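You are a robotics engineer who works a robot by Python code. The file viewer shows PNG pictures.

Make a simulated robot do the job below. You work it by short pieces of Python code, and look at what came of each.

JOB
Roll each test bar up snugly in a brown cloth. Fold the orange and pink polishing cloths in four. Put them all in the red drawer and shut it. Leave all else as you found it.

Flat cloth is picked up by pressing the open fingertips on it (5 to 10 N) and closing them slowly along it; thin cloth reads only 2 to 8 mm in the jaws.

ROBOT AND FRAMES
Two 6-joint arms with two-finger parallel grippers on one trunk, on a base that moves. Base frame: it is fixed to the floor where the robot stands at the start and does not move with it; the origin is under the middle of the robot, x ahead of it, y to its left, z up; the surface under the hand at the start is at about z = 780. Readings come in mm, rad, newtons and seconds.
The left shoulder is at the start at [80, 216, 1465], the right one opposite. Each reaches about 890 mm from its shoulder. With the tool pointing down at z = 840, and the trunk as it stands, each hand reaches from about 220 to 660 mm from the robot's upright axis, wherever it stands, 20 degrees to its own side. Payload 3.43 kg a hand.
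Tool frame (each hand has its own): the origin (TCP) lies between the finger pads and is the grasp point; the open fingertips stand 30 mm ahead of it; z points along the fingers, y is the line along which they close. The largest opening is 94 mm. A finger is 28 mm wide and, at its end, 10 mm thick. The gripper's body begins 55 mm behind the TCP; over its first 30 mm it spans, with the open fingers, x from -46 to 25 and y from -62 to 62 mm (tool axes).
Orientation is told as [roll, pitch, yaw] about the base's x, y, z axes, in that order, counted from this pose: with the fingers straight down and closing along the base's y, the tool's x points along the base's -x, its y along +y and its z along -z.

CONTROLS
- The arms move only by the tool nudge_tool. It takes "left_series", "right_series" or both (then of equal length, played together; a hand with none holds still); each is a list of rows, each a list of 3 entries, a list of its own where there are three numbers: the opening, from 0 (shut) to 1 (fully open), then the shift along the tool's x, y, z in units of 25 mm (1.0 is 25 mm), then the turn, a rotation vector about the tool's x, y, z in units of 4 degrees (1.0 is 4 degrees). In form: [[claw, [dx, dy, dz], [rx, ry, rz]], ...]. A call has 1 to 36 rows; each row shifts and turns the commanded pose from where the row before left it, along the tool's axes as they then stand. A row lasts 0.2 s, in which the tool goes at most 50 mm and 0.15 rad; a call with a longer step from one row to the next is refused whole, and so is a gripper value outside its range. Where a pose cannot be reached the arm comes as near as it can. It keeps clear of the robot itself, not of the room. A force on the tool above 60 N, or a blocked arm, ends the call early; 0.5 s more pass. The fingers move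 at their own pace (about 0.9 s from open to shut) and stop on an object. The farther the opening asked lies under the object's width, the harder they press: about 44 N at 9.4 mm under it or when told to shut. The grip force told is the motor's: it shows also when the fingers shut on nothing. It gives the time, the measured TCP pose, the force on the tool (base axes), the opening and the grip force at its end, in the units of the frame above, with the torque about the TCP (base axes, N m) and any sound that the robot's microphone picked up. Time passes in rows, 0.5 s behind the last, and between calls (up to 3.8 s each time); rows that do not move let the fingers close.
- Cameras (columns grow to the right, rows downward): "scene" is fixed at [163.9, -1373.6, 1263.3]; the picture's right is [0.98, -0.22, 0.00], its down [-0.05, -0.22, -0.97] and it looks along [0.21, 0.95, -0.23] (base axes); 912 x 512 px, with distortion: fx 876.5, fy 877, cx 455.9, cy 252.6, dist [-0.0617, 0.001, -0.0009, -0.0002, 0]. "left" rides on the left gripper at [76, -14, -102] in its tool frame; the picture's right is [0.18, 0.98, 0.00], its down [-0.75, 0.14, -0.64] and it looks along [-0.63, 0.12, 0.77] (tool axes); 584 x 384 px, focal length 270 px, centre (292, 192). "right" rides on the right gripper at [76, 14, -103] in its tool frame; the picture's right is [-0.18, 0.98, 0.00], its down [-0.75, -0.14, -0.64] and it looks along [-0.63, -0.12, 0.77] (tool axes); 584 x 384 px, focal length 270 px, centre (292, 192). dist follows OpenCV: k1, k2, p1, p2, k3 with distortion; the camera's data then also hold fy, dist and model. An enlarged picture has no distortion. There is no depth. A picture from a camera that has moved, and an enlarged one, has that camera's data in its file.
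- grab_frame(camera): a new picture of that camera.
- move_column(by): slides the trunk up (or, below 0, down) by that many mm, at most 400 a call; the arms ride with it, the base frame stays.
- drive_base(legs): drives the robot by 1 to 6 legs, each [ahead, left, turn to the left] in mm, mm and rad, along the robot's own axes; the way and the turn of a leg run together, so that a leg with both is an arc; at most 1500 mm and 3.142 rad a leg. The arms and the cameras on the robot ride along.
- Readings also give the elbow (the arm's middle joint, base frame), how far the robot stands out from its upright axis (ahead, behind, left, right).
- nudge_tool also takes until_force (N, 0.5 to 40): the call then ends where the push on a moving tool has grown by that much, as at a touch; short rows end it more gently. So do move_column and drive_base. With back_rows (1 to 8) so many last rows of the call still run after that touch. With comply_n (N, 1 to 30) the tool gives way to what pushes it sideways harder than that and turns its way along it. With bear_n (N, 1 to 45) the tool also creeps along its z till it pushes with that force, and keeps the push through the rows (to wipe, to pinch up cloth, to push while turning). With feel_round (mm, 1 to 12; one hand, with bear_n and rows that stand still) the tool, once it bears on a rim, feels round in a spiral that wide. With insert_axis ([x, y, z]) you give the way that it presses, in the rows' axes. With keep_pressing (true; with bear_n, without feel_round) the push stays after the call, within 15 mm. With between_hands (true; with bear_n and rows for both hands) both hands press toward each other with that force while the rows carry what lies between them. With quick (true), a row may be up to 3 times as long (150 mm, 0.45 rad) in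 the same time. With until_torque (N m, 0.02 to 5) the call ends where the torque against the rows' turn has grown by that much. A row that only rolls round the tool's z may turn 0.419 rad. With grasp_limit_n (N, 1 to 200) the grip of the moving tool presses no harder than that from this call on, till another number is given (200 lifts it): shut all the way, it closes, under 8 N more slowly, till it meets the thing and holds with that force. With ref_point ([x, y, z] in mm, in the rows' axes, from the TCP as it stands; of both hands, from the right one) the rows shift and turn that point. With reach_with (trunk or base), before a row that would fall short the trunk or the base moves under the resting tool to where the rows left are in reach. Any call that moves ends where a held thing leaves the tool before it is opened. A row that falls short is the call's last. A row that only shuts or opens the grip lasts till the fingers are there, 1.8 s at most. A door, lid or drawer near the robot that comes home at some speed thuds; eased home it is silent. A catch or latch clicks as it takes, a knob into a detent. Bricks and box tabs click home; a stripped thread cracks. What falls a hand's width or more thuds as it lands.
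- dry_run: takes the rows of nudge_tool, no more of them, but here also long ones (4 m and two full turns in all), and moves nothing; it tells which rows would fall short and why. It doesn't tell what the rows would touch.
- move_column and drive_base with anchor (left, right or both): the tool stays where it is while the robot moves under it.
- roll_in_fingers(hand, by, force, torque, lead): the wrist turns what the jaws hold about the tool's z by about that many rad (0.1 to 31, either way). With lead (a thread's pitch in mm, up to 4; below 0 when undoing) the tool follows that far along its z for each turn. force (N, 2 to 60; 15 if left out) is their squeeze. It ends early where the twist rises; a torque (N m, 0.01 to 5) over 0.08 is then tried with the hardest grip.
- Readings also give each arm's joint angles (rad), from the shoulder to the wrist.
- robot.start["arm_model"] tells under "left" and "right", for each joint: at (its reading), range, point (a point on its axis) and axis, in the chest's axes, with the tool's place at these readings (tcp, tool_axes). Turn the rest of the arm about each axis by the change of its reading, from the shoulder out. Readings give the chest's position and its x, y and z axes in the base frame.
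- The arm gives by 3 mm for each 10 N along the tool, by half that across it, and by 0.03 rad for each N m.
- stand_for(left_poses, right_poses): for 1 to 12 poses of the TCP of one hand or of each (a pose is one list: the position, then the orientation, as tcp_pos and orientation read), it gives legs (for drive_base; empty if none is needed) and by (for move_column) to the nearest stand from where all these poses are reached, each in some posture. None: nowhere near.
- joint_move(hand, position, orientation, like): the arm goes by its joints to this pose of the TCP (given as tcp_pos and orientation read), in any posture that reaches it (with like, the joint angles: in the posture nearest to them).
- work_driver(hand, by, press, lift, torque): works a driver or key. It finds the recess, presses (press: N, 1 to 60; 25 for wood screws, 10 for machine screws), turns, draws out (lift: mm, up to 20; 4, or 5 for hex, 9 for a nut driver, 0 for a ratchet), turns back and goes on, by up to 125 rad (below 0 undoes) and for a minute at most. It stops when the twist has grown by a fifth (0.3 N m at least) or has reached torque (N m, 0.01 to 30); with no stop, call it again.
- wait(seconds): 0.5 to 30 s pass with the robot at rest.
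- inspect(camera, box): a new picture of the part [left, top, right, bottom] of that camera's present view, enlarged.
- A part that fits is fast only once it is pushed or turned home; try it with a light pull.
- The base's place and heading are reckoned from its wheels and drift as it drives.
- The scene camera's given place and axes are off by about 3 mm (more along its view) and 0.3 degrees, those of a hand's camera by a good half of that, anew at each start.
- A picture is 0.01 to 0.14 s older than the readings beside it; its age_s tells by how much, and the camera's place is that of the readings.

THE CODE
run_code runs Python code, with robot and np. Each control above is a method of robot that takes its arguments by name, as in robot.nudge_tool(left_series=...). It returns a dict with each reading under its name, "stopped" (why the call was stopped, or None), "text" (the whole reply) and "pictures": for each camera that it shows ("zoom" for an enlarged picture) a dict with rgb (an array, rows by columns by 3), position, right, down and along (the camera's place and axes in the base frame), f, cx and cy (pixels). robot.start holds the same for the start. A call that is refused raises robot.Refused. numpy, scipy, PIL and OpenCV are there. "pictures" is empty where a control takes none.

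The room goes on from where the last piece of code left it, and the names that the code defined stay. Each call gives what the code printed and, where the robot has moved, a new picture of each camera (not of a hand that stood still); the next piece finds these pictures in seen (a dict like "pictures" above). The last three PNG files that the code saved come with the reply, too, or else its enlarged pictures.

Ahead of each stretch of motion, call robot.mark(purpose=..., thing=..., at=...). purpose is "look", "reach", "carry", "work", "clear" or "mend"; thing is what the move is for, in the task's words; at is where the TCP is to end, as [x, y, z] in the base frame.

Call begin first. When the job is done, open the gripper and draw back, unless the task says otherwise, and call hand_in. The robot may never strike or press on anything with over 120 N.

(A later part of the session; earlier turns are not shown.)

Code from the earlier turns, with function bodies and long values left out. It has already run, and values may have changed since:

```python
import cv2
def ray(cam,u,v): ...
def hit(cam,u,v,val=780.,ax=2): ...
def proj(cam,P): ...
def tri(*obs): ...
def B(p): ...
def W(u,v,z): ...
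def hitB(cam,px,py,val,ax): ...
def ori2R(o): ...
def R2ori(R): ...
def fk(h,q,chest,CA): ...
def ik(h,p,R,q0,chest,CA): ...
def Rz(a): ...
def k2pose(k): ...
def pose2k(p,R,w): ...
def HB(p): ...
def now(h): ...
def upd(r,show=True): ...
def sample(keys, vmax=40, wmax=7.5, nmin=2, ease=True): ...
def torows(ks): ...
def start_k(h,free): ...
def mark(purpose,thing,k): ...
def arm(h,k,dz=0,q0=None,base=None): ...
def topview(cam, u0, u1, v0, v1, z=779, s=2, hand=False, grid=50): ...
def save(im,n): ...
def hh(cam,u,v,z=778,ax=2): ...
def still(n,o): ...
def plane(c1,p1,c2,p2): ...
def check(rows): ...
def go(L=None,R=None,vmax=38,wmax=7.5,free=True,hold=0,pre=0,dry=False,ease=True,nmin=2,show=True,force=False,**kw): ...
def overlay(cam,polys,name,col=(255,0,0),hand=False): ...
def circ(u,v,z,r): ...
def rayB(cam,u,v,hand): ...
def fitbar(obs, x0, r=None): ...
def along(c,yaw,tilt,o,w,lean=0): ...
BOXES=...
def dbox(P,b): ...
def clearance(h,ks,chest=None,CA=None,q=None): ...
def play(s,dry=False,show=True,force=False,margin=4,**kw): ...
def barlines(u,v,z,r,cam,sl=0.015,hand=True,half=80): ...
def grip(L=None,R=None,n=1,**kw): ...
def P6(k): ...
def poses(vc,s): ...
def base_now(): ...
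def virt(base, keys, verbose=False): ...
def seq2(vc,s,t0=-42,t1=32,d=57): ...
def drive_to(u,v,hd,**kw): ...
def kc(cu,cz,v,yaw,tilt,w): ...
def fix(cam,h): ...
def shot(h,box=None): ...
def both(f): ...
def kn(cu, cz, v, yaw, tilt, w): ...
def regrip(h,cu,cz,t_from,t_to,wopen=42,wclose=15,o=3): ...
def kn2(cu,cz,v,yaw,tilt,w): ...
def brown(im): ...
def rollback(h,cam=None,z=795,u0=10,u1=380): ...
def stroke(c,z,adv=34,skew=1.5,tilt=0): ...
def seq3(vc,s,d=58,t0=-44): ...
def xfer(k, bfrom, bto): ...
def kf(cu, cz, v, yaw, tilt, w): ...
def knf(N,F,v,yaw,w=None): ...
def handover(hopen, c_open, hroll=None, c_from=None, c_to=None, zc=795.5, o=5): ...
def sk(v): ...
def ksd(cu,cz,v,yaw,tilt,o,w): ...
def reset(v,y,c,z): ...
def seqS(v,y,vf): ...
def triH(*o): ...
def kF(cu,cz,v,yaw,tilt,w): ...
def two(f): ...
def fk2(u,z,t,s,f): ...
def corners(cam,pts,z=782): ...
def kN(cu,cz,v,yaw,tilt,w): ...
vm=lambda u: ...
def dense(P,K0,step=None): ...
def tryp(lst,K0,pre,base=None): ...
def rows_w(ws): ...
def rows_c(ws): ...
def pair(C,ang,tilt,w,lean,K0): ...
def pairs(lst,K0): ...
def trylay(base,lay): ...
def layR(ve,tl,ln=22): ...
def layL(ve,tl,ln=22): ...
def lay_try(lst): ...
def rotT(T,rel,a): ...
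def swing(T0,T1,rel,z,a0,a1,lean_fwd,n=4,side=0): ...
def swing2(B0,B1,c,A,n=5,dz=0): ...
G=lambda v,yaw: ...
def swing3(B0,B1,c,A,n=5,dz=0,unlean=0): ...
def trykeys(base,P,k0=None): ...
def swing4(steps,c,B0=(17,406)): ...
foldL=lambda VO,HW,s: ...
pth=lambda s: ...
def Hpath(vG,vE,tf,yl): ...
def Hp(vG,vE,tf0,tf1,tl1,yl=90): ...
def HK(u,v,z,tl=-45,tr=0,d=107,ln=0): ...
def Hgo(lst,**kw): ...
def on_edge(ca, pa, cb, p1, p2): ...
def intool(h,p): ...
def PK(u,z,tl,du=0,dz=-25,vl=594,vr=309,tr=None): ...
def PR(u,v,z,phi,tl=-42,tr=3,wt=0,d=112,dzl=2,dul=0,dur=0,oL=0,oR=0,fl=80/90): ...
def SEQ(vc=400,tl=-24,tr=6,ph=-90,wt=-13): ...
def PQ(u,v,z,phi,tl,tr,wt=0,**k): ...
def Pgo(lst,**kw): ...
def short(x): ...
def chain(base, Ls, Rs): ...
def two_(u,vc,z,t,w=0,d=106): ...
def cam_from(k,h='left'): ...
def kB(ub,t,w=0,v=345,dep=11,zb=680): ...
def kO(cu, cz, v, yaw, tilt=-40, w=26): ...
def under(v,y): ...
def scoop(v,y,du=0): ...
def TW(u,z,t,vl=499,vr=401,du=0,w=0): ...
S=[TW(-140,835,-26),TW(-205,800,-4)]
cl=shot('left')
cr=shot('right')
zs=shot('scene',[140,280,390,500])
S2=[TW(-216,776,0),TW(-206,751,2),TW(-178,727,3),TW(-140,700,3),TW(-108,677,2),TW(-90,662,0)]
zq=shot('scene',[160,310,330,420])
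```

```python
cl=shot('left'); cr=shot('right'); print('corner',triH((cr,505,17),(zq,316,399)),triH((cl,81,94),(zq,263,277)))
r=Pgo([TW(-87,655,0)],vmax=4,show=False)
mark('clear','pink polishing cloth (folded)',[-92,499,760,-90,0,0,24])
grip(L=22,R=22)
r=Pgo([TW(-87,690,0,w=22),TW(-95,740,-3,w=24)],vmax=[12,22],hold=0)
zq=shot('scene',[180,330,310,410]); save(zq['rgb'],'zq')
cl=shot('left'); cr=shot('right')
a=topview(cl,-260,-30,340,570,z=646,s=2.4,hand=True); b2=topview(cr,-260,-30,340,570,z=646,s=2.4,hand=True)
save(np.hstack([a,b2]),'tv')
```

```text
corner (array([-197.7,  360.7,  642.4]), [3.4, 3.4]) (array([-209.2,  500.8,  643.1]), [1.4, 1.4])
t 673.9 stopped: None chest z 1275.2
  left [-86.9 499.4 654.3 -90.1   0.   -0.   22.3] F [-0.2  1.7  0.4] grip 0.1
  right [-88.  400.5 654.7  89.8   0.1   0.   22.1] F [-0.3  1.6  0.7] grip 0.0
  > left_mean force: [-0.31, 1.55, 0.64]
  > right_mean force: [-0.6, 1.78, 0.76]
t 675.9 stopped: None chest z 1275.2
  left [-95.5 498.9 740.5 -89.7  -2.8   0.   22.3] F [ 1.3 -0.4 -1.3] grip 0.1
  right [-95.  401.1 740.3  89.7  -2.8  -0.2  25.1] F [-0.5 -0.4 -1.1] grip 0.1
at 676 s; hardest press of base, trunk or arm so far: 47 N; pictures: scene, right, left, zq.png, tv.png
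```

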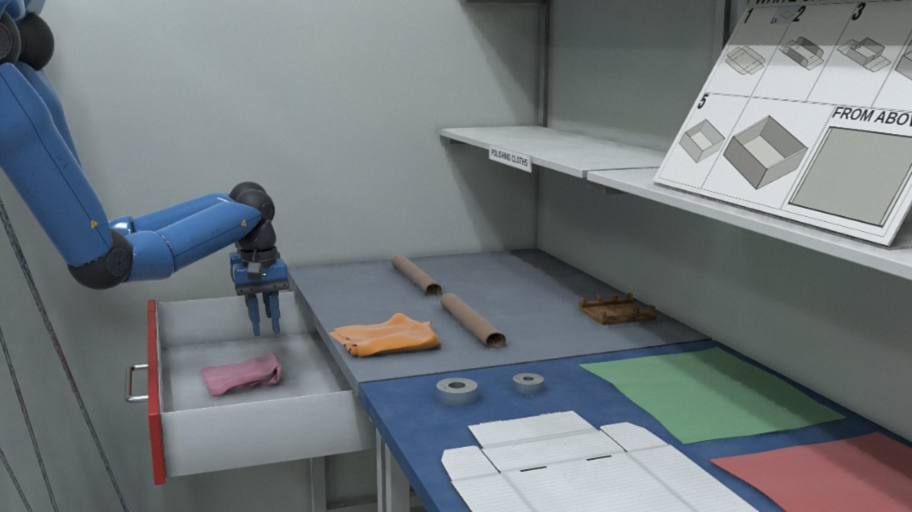

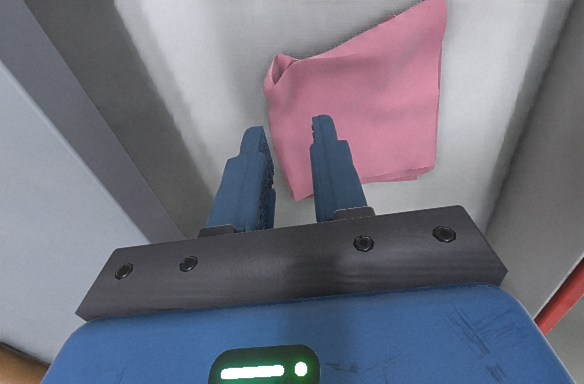

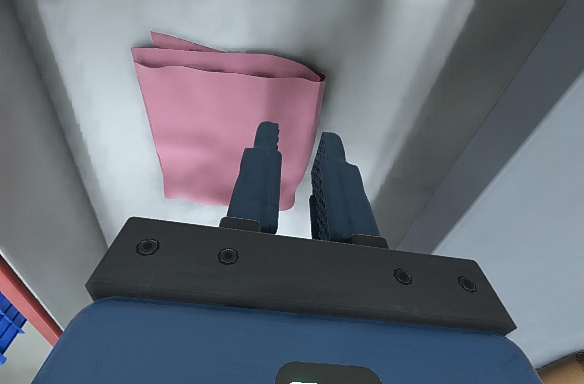

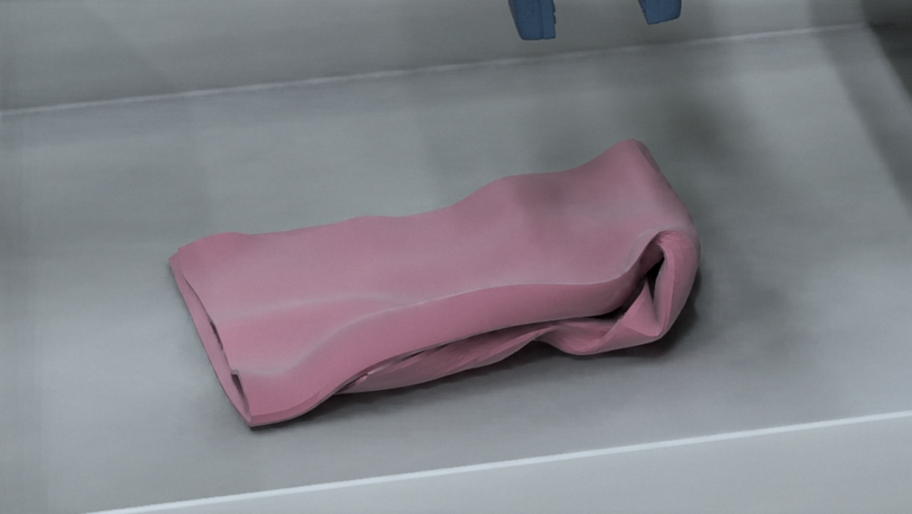

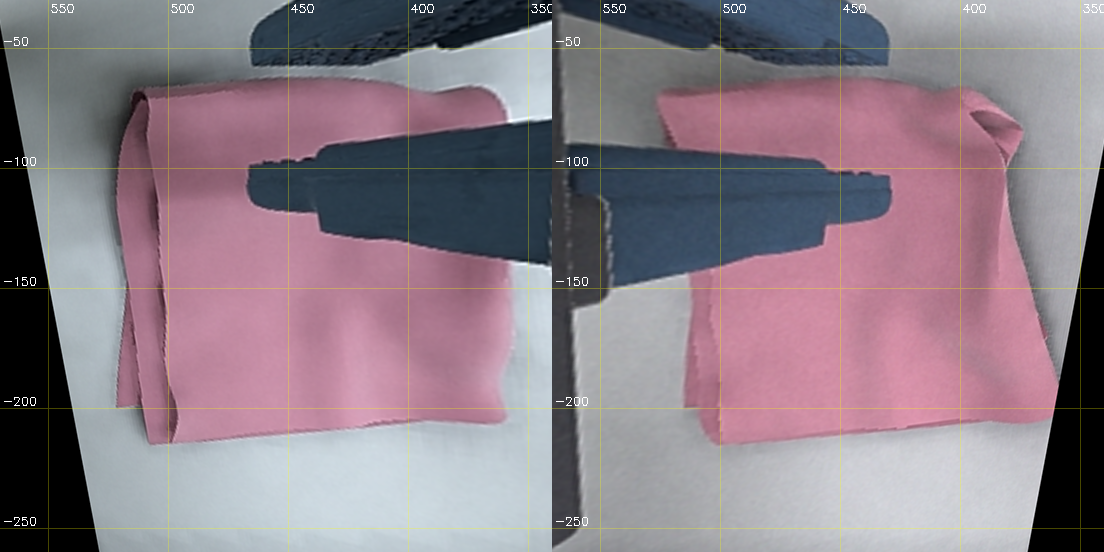

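```python
mark('work','pink polishing cloth (folded): press the spine flat',[-64,497,651,-90,-18,0,0])
L=[[-88,497,700,-90,-15,0,6],[-79,497,670,-90,-18,0,0],[-71,497,658,-90,-18,0,0],[-67,497,650.5,-90,-18,0,0]]
R=[[-90,394,704,90,-15,0,6],[-83,394,677,90,-18,0,0],[-70,394,664,90,-18,0,0],[-65,394,651,90,-18,0,0]]
r=go(L=L,R=R,vmax=[18,14,8,5],hold=3)
zq0=shot('scene',[180,330,310,410]); save(zq0['rgb'],'zq0')
```

```text
t 679.0 stopped: None chest z 1275.2
  left [-66.6 496.5 651.  -90.1 -17.8  -0.2   0. ] F [-0.   0.5  0.4] grip 34.5
  right [-64.4 394.4 651.1  90.1 -18.2   0.    0. ] F [0.6 0.8 1.6] grip 24.7
  > left_mean force: [-0.04, 0.45, 0.32]
  > right_mean force: [0.45, 0.9, 1.64]
at 679 s; hardest press of base, trunk or arm so far: 47 N; pictures: scene, right, left, zq0.png
```

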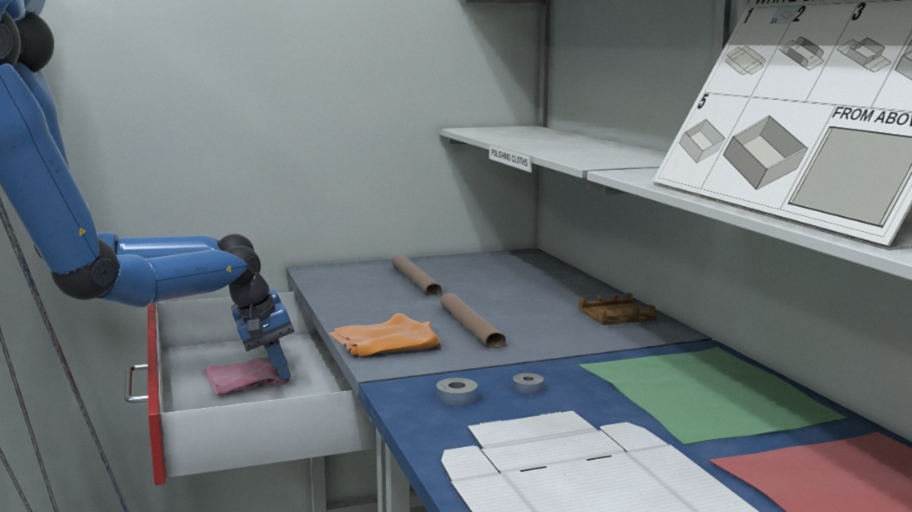

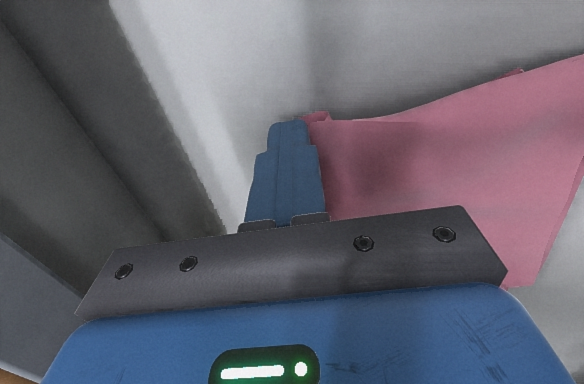

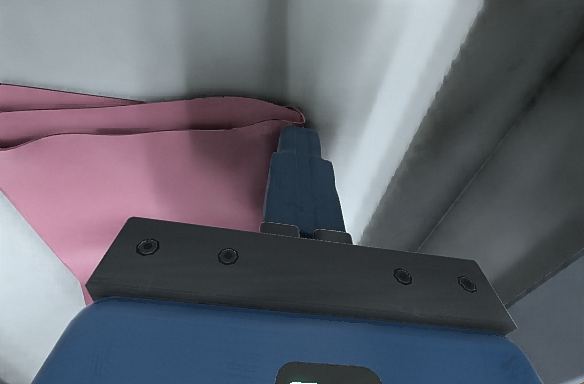

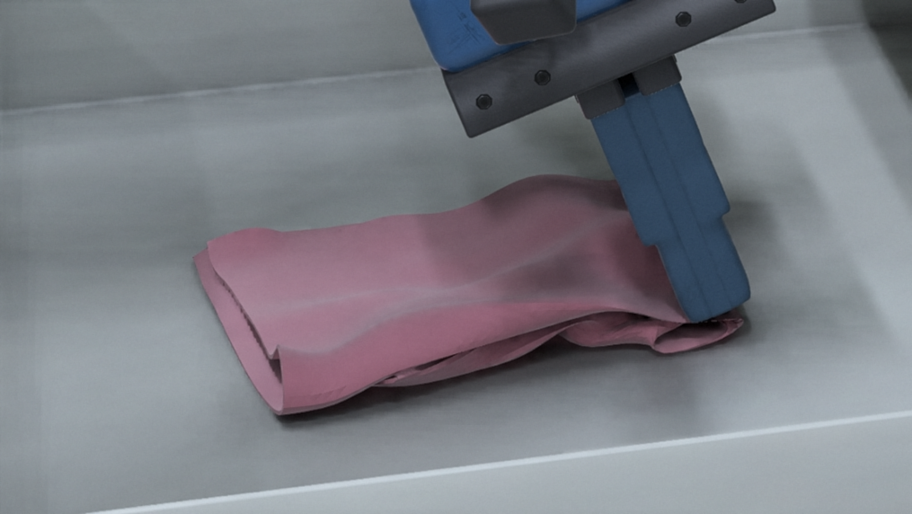

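```python
r=go(L=[[-68,497,646,-90,-18,0,0]],R=[[-66,394,646.5,90,-18,0,0]],vmax=2.5,ease=False,free=False,hold=2,until_force=12)
mark('clear','pink polishing cloth (folded)',[-95,497,760,-90,-20,0,20])
r=go(L=[[-70,497,675,-90,-18,0,0],[-90,500,735,-90,-20,0,12]],R=[[-68,394,675,90,-18,0,0],[-88,390,735,85,-18,0,12]],vmax=[12,24],hold=0)
zq=shot('scene',[180,330,310,410]); save(zq['rgb'],'zq')
cl=shot('left'); cr=shot('right')
a=topview(cl,-260,-30,340,570,z=644,s=2.4,hand=True); b2=topview(cr,-260,-30,340,570,z=644,s=2.4,hand=True)
save(np.hstack([a,b2]),'tv')
```

```text
t 680.1 stopped: None chest z 1275.2
  left [-67.2 496.4 647.1 -90.1 -17.9  -0.2   0. ] F [ 0.8 -0.4  4.8] grip 34.2
  right [-65.5 394.8 647.9  90.1 -18.2   0.2   0. ] F [-1.1 -0.9  3.9] grip 24.7
  > left_mean force: [1.45, -0.17, 3.57]
  > right_mean force: [-0.9, -0.98, 3.92]
t 682.3 stopped: None chest z 1275.2
  left [-90.6 500.5 733.8 -90.1 -20.    0.1  13. ] F [-1.2  1.8 -0.9] grip 0.0
  right [-88.3 389.3 733.6  85.2 -17.8   0.3  13. ] F [-0.2  1.4  0.7] grip 0.1
at 682 s; hardest press of base, trunk or arm so far: 47 N; pictures: scene, right, left, zq.png, tv.png
```

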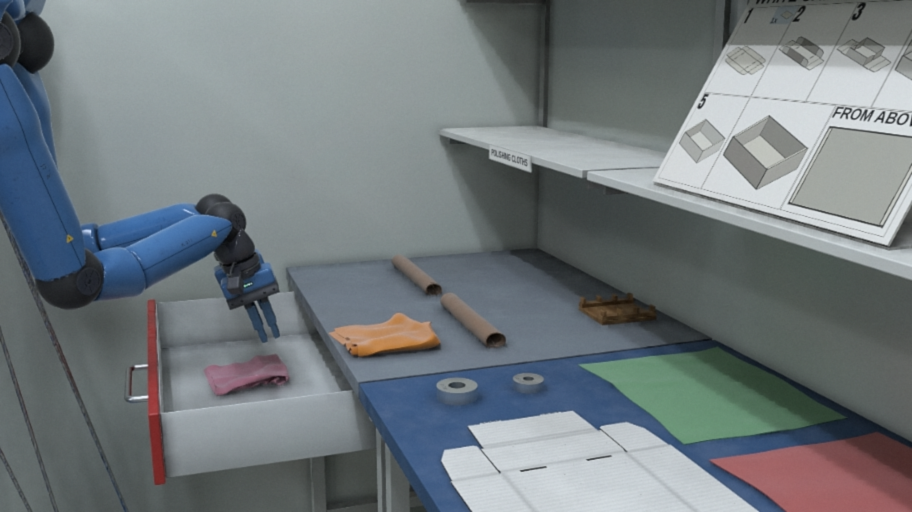

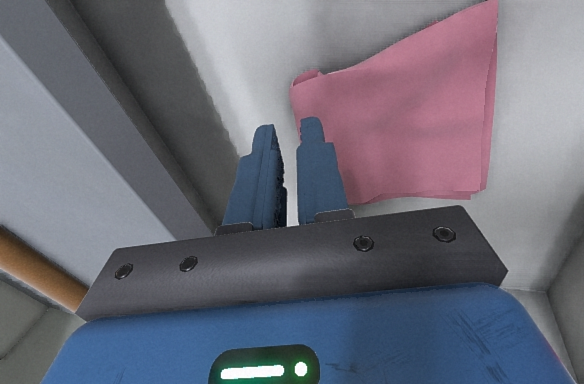

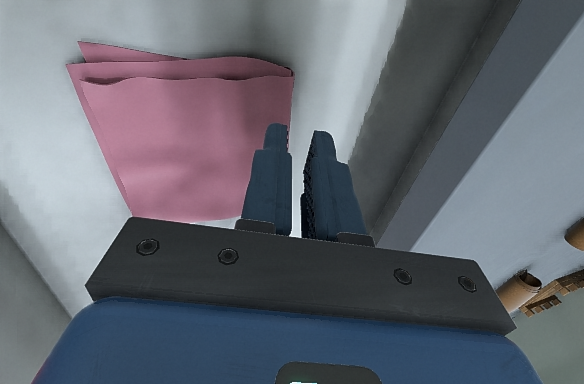

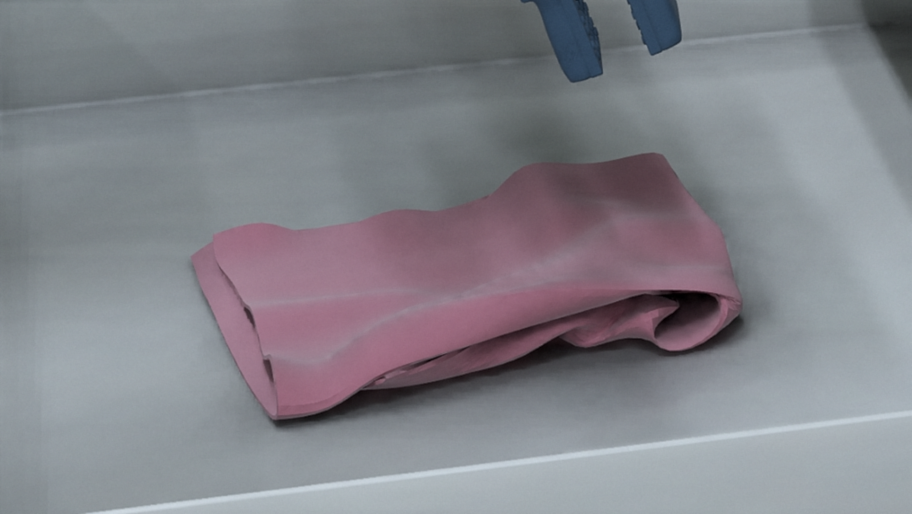

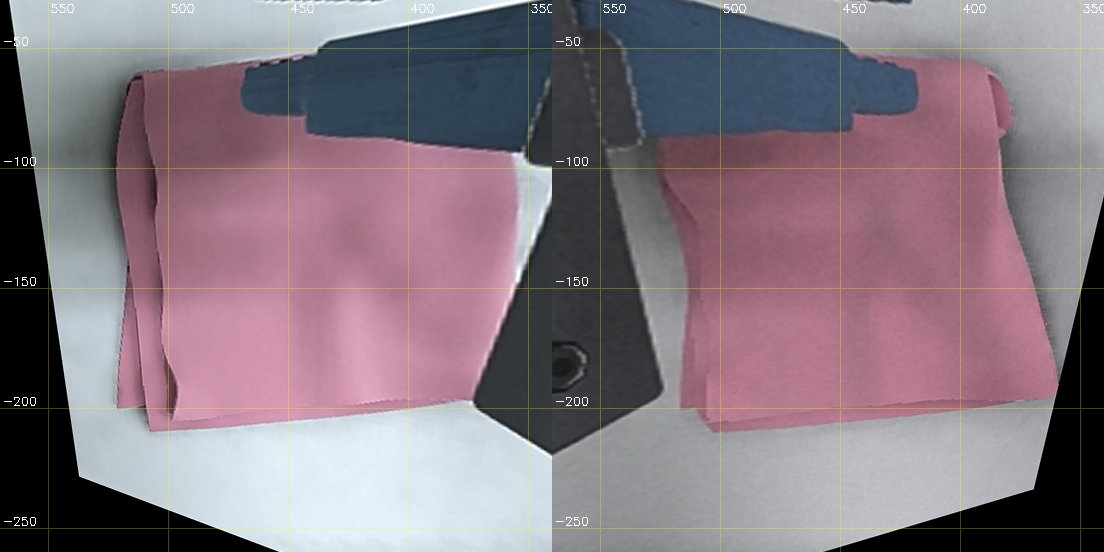

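```python
mark('reach','orange polishing cloth (folded): spine',[88,117,787,8,0,0,50])
L=[[-80,505,790,-90,-28,0,20],[0,520,845,-90,-34,0,36],[170,535,850,-90,-35,0,50]]
R=[[-75,345,795,68,-22,0,22],[-5,210,832,35,-18,0,38],[86,117,826,8,-3,0,50]]
go(L=L,R=R,vmax=34,dry=True)
r=go(L=L,R=R,vmax=34,hold=1)
cl=shot('left'); cr=shot('right')
b2=topview(cr,-10,190,60,280,z=788,s=2.8,hand=True); save(b2,'tv')
zq=shot('scene',[315,290,455,370]); save(zq['rgb'],'zq')
```

```text
left clearance [(87.3, ('body', 'bench'), 0), (102.0, ('cam', 'wallL'), 13), (122.6, ('wrist', 'bench'), 0)] ikerr 0.0 q_end [-0.02, 0.52, 0.0, 1.36, -0.01, -1.27, -1.55]
right clearance [(81.1, ('body', 'bench'), 0), (117.4, ('wrist', 'bench'), 0), (128.7, ('body', 'panel'), 0)] ikerr 0.0 q_end [-0.0, 0.65, 0.0, 1.2, -0.0, -1.8, -0.14]
rows 14 reach ok
t 686.1 stopped: None chest z 1275.2
  left [170.  535.4 850.2 -89.9 -35.3  -0.   50. ] F [ 0.5 -0.1 -1. ] grip 0.0
  right [ 85.4 116.9 827.2   8.1  -3.3  -0.2  51. ] F [-2.3  0.2  1.3] grip 0.2
at 686 s; hardest press of base, trunk or arm so far: 47 N; pictures: scene, right, left, tv.png, zq.png
```

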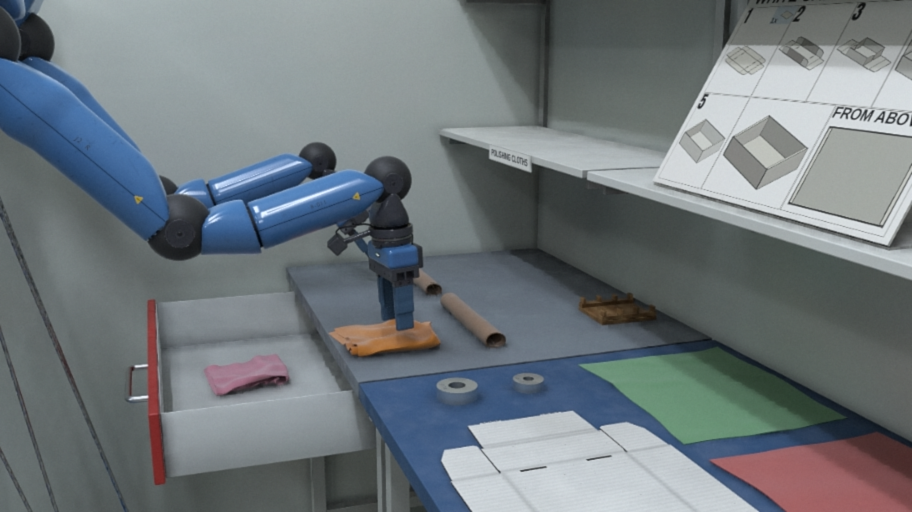

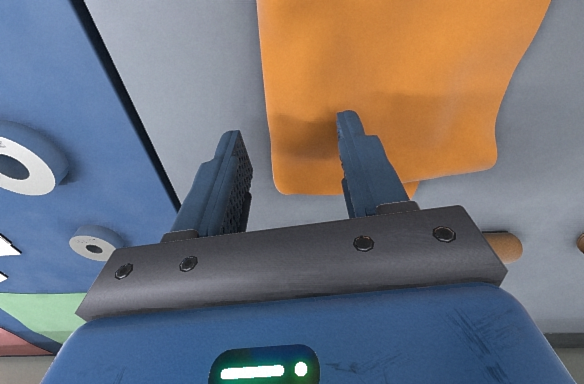

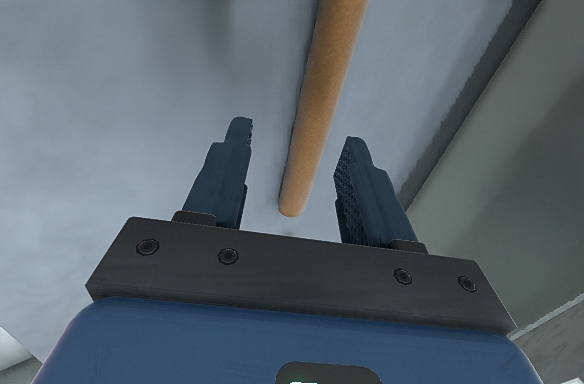

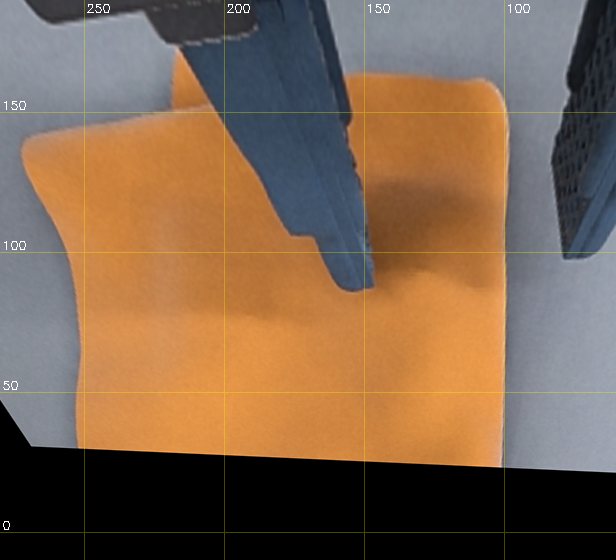

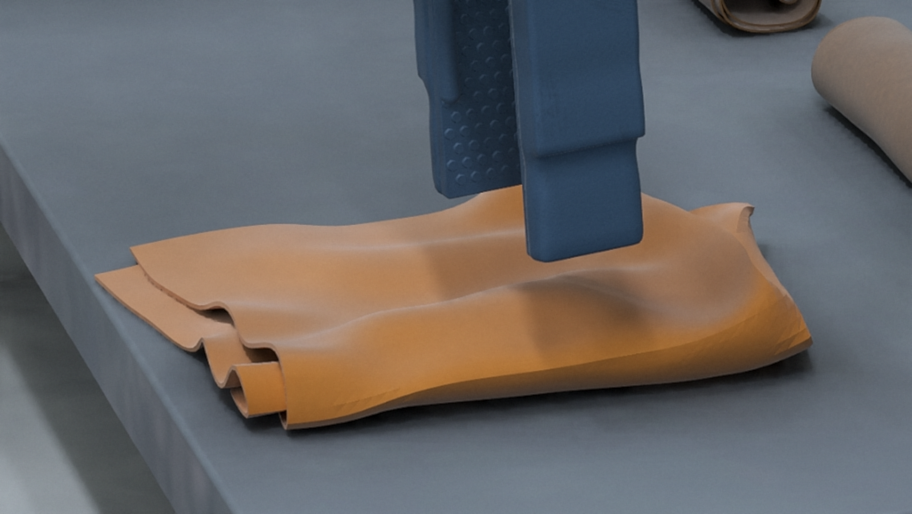

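```python
r=go(R=[[91,116,803,8,0,1,48],[91,116,785.8,8,0,1.5,46]],vmax=[12,7],hold=1)
r=go(R=[[91.3,114.5,785.8,8,0,1,22],[91.6,113,785.8,8,0,0,0]],vmax=1,nmin=4,ease=False,free=False,hold=2)
zq=shot('scene',[315,290,455,370]); save(zq['rgb'],'zq')
```

```text
t 687.7 stopped: None chest z 1275.2
  left [169.8 535.4 850.3 -89.9 -35.3  -0.1  50. ] F [ 0.5 -0.1 -1. ] grip 0.1
  right [ 91.5 116.1 786.6   8.   -0.1   1.4  48. ] F [-0.5  0.3  1.7] grip 0.2
t 689.5 stopped: None chest z 1275.2
  left [169.7 535.4 850.4 -89.9 -35.3  -0.   50. ] F [ 0.5 -0.2 -1.1] grip 0.0
  right [ 92.  112.6 786.4   7.9   0.2  -0.1  13.7] F [0.6 0.6 1.4] grip 1.9
  > left_mean force: [0.56, 0.0, -1.09]
  > right_mean force: [-0.3, 0.89, 1.05]
at 690 s; hardest press of base, trunk or arm so far: 47 N; pictures: scene, right, zq.png
```

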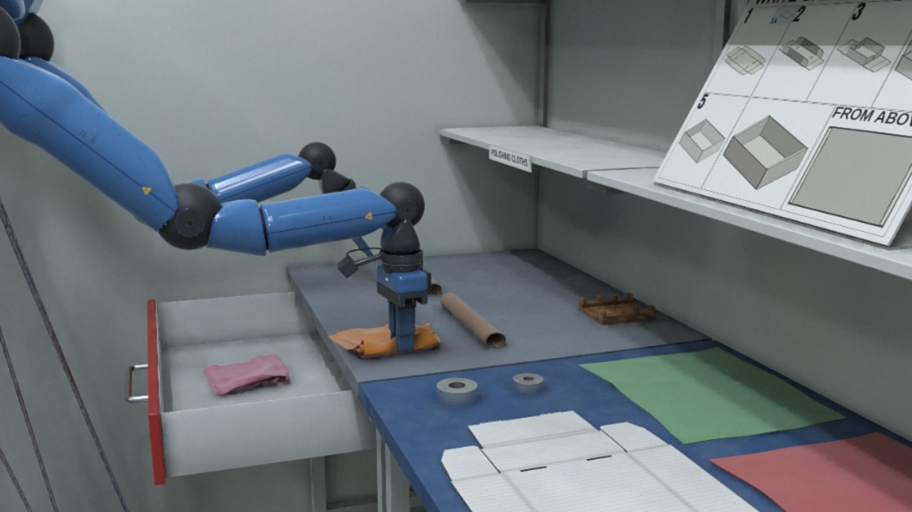

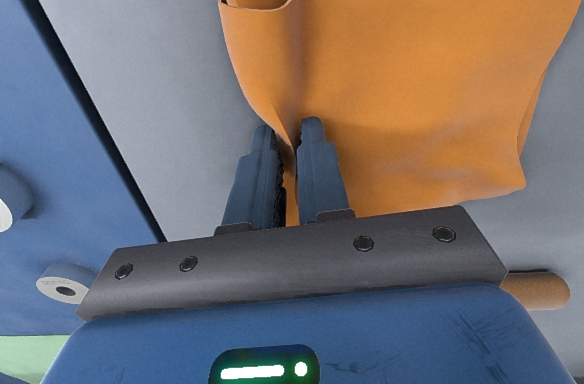

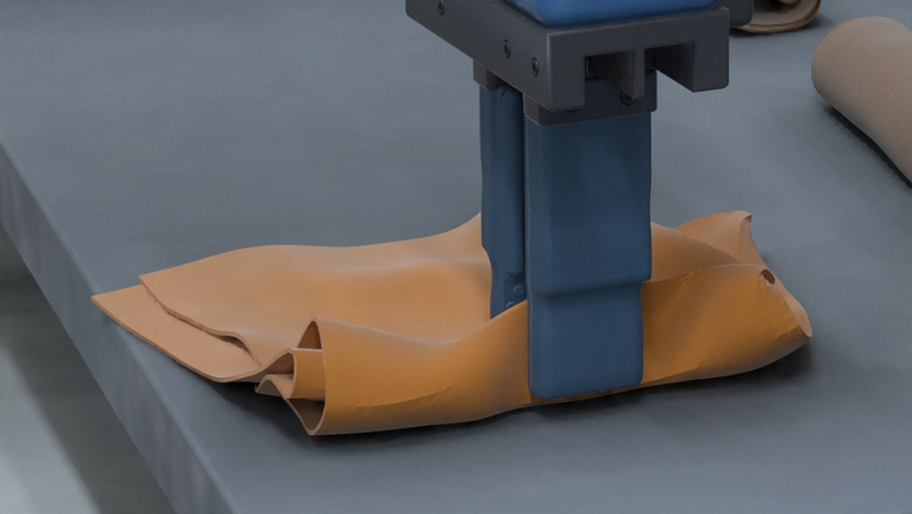

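```python
grip(R=0)
mark('carry','orange polishing cloth (folded): into the red drawer',[-88,266,655,98,0,0,0])
R=[[90,120,815,8,-3,0,0],[75,140,870,14,-20,0,0],[45,165,925,26,-32,0,0]]
go(R=R,vmax=[12,20,22],dry=True)
if 3.5<now('right')[6]<12:
    r=go(R=R,vmax=[12,20,22],hold=2)
zq=shot('scene',[290,200,460,365]); save(zq['rgb'],'zq')
```

```text
t 690.1 stopped: None chest z 1275.2
  left [169.7 535.4 850.3 -89.9 -35.3  -0.   50. ] F [ 0.6 -0.1 -1.1] grip 0.1
  right [ 91.7 112.5 786.3   7.9   0.3  -0.2   3. ] F [0.8 0.7 1. ] grip 40.5
  > left_mean force: [0.57, 0.01, -1.1]
  > right_mean force: [0.8, 0.56, 1.24]
right clearance [(94.4, ('body', 'bench'), 0), (107.7, ('wrist', 'bench'), 0), (125.9, ('cam', 'bench'), 0)] ikerr 0.0 q_end [-0.12, 0.32, 0.0, 1.96, -0.06, -1.73, -0.36]
rows 11 reach ok
at 690 s; hardest press of base, trunk or arm so far: 47 N; pictures: scene, right, zq.png
```

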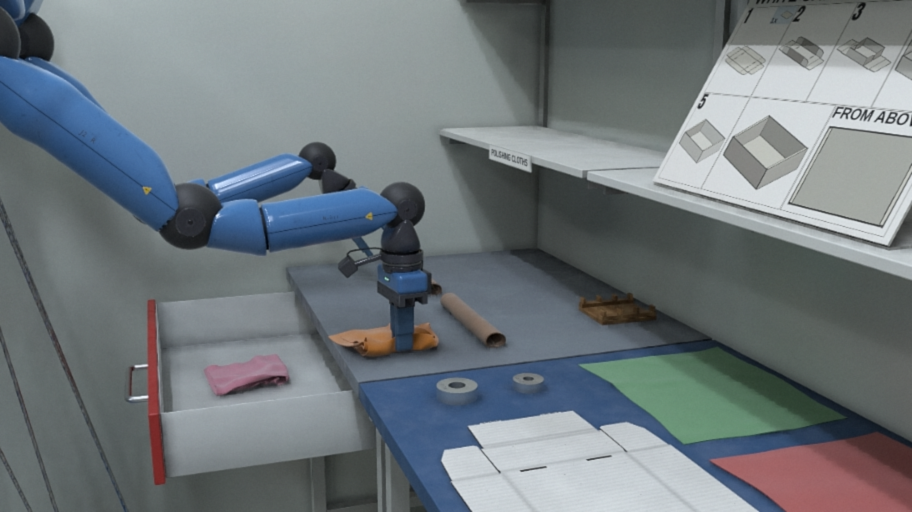

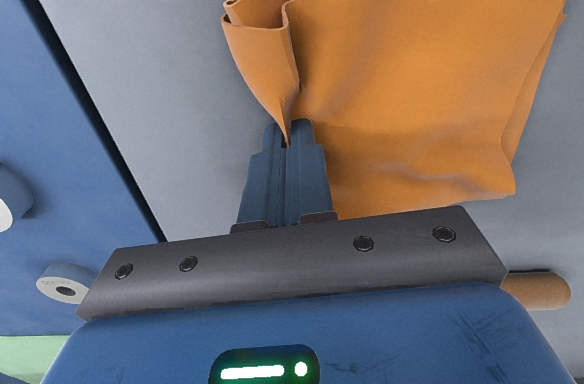

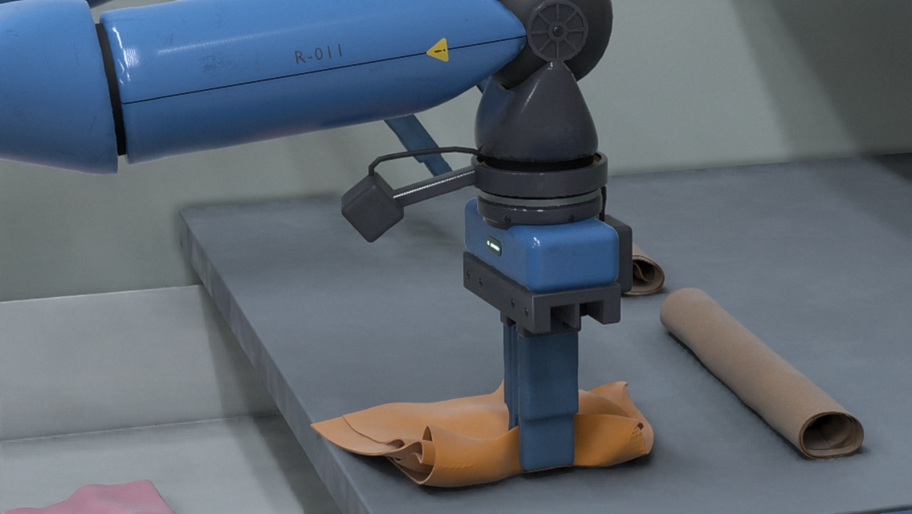

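```python
upd(robot.wait(seconds=0.6))
zq=shot('scene',[340,322,420,367]); save(zq['rgb'],'zq')
zr=shot('right',[200,0,360,170]); save(cv2.resize(zr['rgb'],None,fx=1.5,fy=1.5,interpolation=cv2.INTER_CUBIC),'zr')
```

```text
t 690.8 stopped: None chest z 1275.2
  left [169.7 535.4 850.3 -89.9 -35.3  -0.   50. ] F [ 0.5  0.  -1.1] grip 0.0
  right [ 92.  112.5 786.3   7.9   0.3  -0.    3.2] F [0.6 0.7 1. ] grip 23.1
  > left_mean force: [0.56, 0.03, -1.11]
  > right_mean force: [0.5, 0.8, 1.04]
at 691 s; hardest press of base, trunk or arm so far: 47 N; pictures: scene, zq.png, zr.png
```

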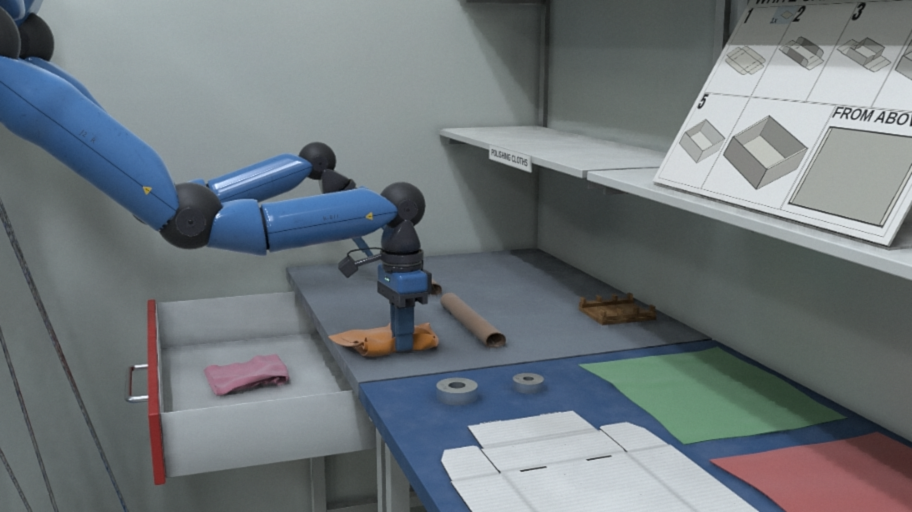

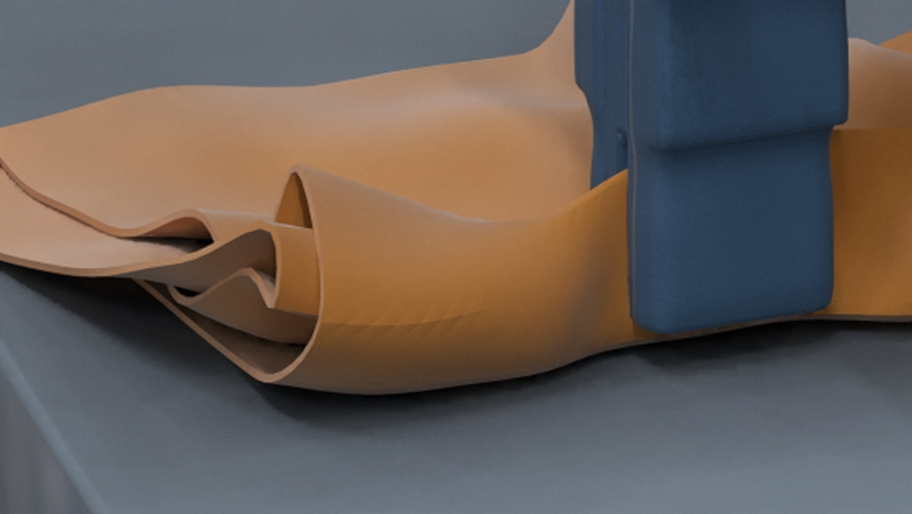

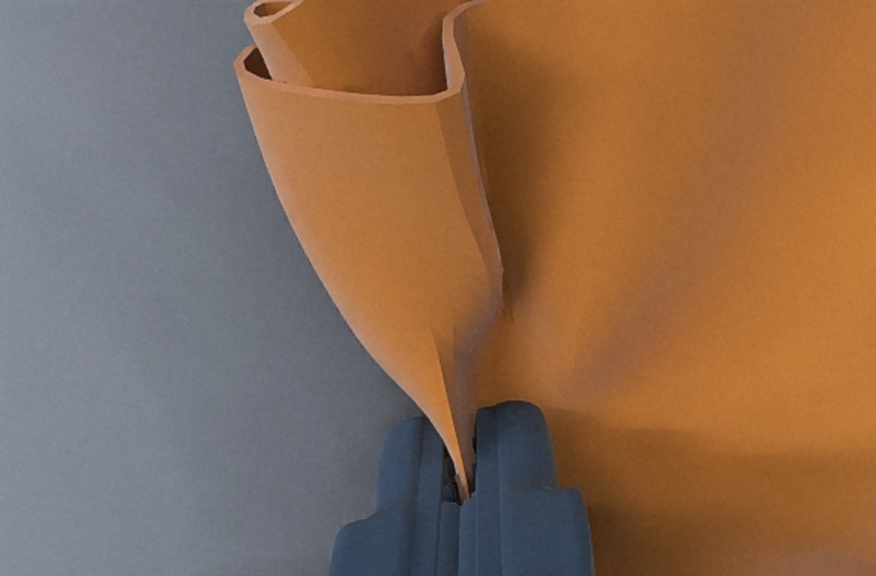

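```python
r=go(R=[[91,118,822,8,0,0,0]],vmax=9,hold=1)
zq=shot('scene',[325,295,445,367]); save(zq['rgb'],'zq')
zr=shot('right',[180,0,400,170]); save(cv2.resize(zr['rgb'],None,fx=1.5,fy=1.5,interpolation=cv2.INTER_CUBIC),'zr')
```

```text
t 692.3 stopped: None chest z 1275.2
  left [169.8 535.4 850.2 -89.9 -35.3  -0.1  50. ] F [ 0.6 -0.1 -1.1] grip 0.1
  right [ 90.2 118.6 821.8   7.9  -0.2  -0.3   3.2] F [-0.9  0.4 -1.7] grip 23.0
at 692 s; hardest press of base, trunk or arm so far: 47 N; pictures: scene, right, zq.png, zr.png
```

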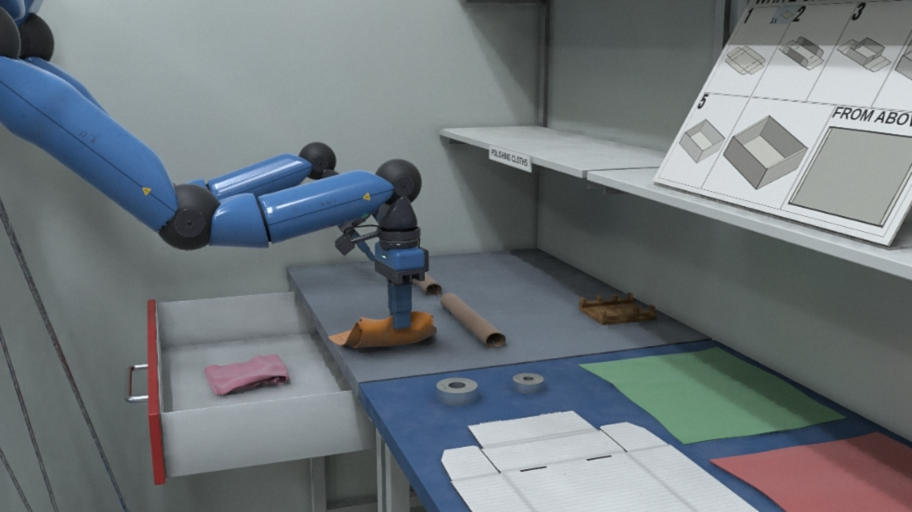

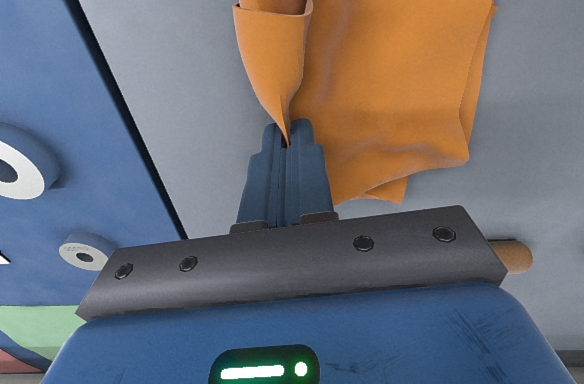

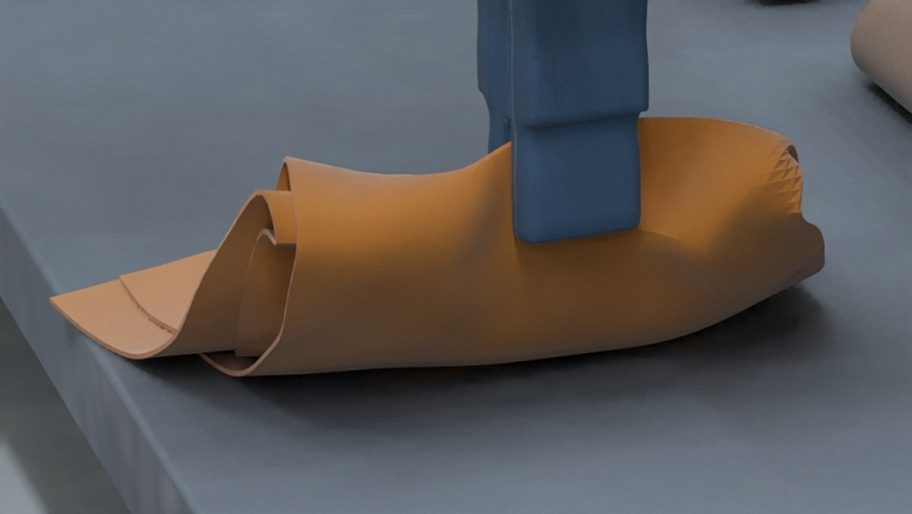

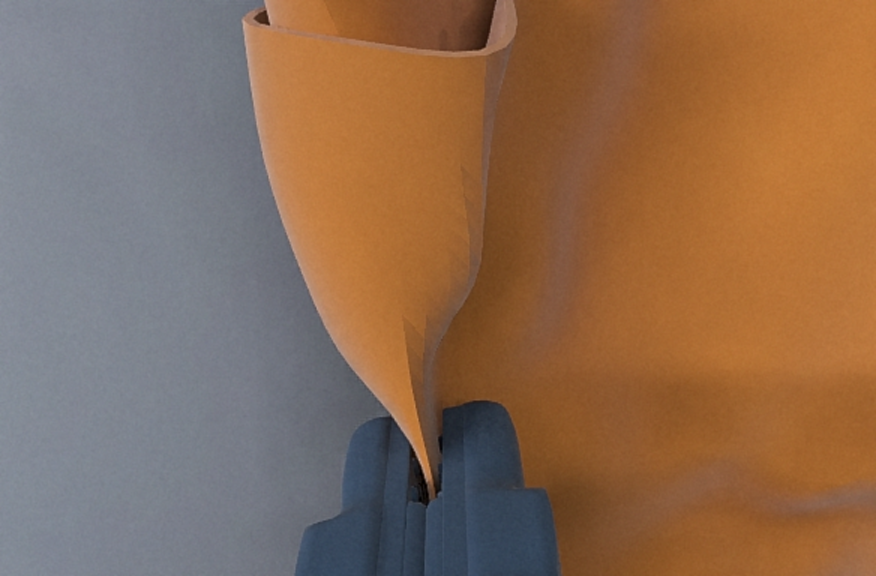

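```python
r=go(R=[[80,138,868,12,-14,0,0],[62,160,912,22,-26,0,0]],vmax=16,hold=2)
zq=shot('scene',[300,235,450,362]); save(zq['rgb'],'zq')
```

```text
t 694.9 stopped: None chest z 1275.2
  left [169.7 535.5 850.3 -89.9 -35.3  -0.   50. ] F [ 0.6 -0.1 -1.1] grip 0.1
  right [ 61.9 159.1 912.2  22.1 -25.9   0.7   3.2] F [-0.2 -1.1 -0.7] grip 23.3
  > left_mean force: [0.56, 0.07, -1.03]
  > right_mean force: [0.46, -0.82, -1.14]
at 695 s; hardest press of base, trunk or arm so far: 47 N; pictures: scene, right, zq.png
```

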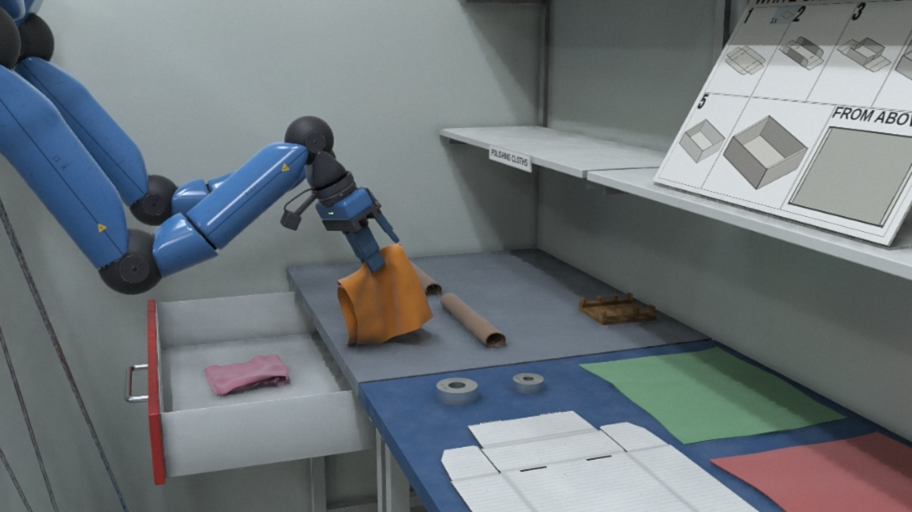

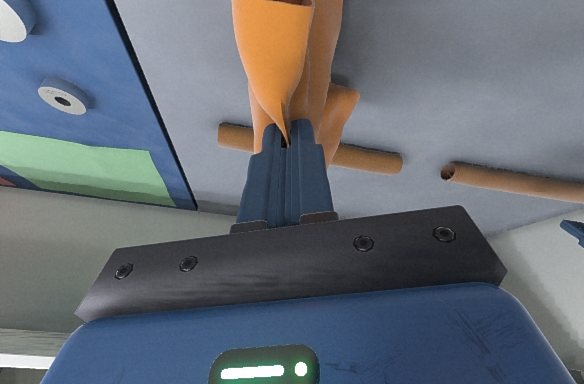

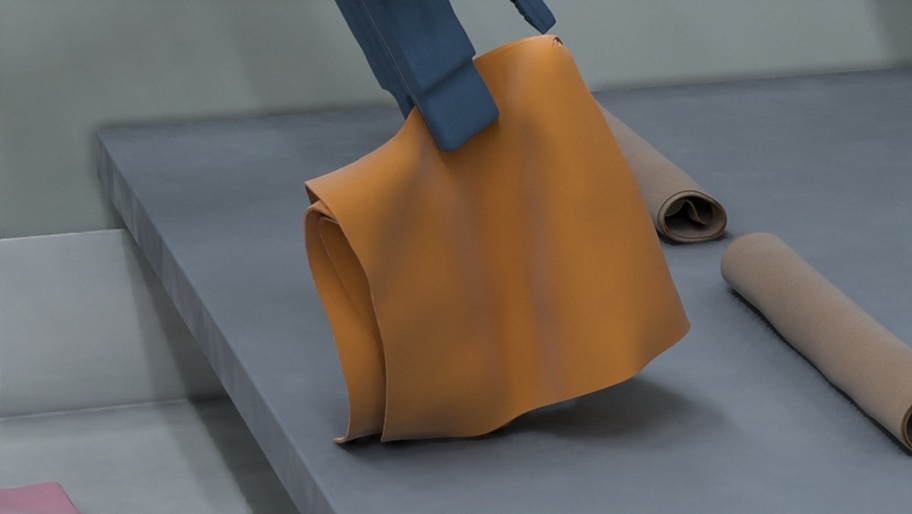

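```python
R=[[15,198,926,48,-33,0,0],[-75,245,885,82,-30,0,0],[-155,262,838,96,-18,0,0],[-203,264,808,98,-4,0,0]]
go(R=R,vmax=22,wmax=6.5,dry=True)
r=go(R=R,vmax=22,wmax=6.5,hold=2)
zq=shot('scene',[140,275,330,430]); save(zq['rgb'],'zq')
```

```text
right clearance [(140.8, ('body', 'panel'), 17), (141.9, ('upperarm', 'panel'), 5), (148.9, ('fore', 'panel'), 5)] ikerr 6.6 q_end [-0.5, -0.07, 0.0, 2.17, -0.04, -2.01, -1.23]
DRY: right hand would fall short: row 18 (row 18: joint 5 at its end (1 is at the shoulder); short by 7.0 mm and 0.052 rad; the last pose is in reach with the trunk moved by 50.0 mm; with reach_with the robot looks for a place from which the rows are in reach)
rows 18 NOT OK
DRY: right hand would fall short: row 18 (row 18: joint 5 at its end (1 is at the shoulder); short by 7.0 mm and 0.052 rad; the last pose is in reach with the trunk moved by 50.0 mm; with reach_with the robot looks for a place from which the rows are in reach)
Traceback (most recent call last):
  File "code296", line 3, in <module>
    r=go(R=R,vmax=22,wmax=6.5,hold=2)
  File "code14", line 13, in go
    return play(s,dry,show,force,**kw)
  File "code19", line 32, in play
    if not check(part) and not force: raise RuntimeError('dry run failed at chunk %d'%i)
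                                      ^^^^^^^^^^^^^^^^^^^^^^^^^^^^^^^^^^^^^^^^^^^^^^^^^^
RuntimeError: dry run failed at chunk 0
at 695 s; hardest press of base, trunk or arm so far: 47 N; pictures: scene
```

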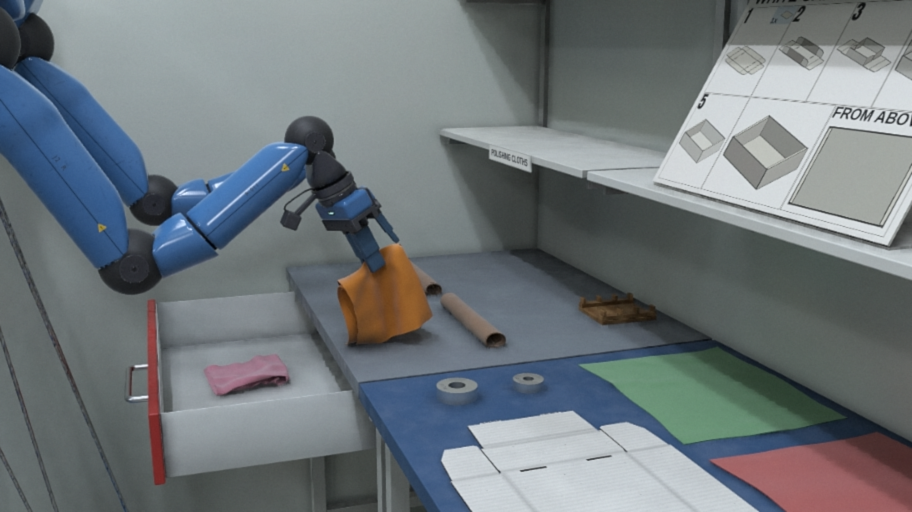

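```python
R=[[15,198,926,48,-33,0,0],[-75,245,885,82,-30,0,0],[-155,262,838,96,-19,0,0],[-205,264,806,98,-9,0,0]]
r=go(R=R,vmax=22,wmax=6.5,hold=2)
zq=shot('scene',[140,275,330,430]); save(zq['rgb'],'zq')
```

```text
t 699.5 stopped: None chest z 1275.2
  left [169.8 535.4 850.3 -89.9 -35.3  -0.1  50. ] F [ 0.6  0.  -1. ] grip 0.0
  right [-204.9  264.   803.9   97.9   -9.1   -0.1    3.2] F [ 2.6 -1.2  0.2] grip 22.4
  > left_mean force: [0.55, 0.08, -0.99]
  > right_mean force: [2.0, -0.53, 0.63]
at 700 s; hardest press of base, trunk or arm so far: 47 N; pictures: scene, right, zq.png
```

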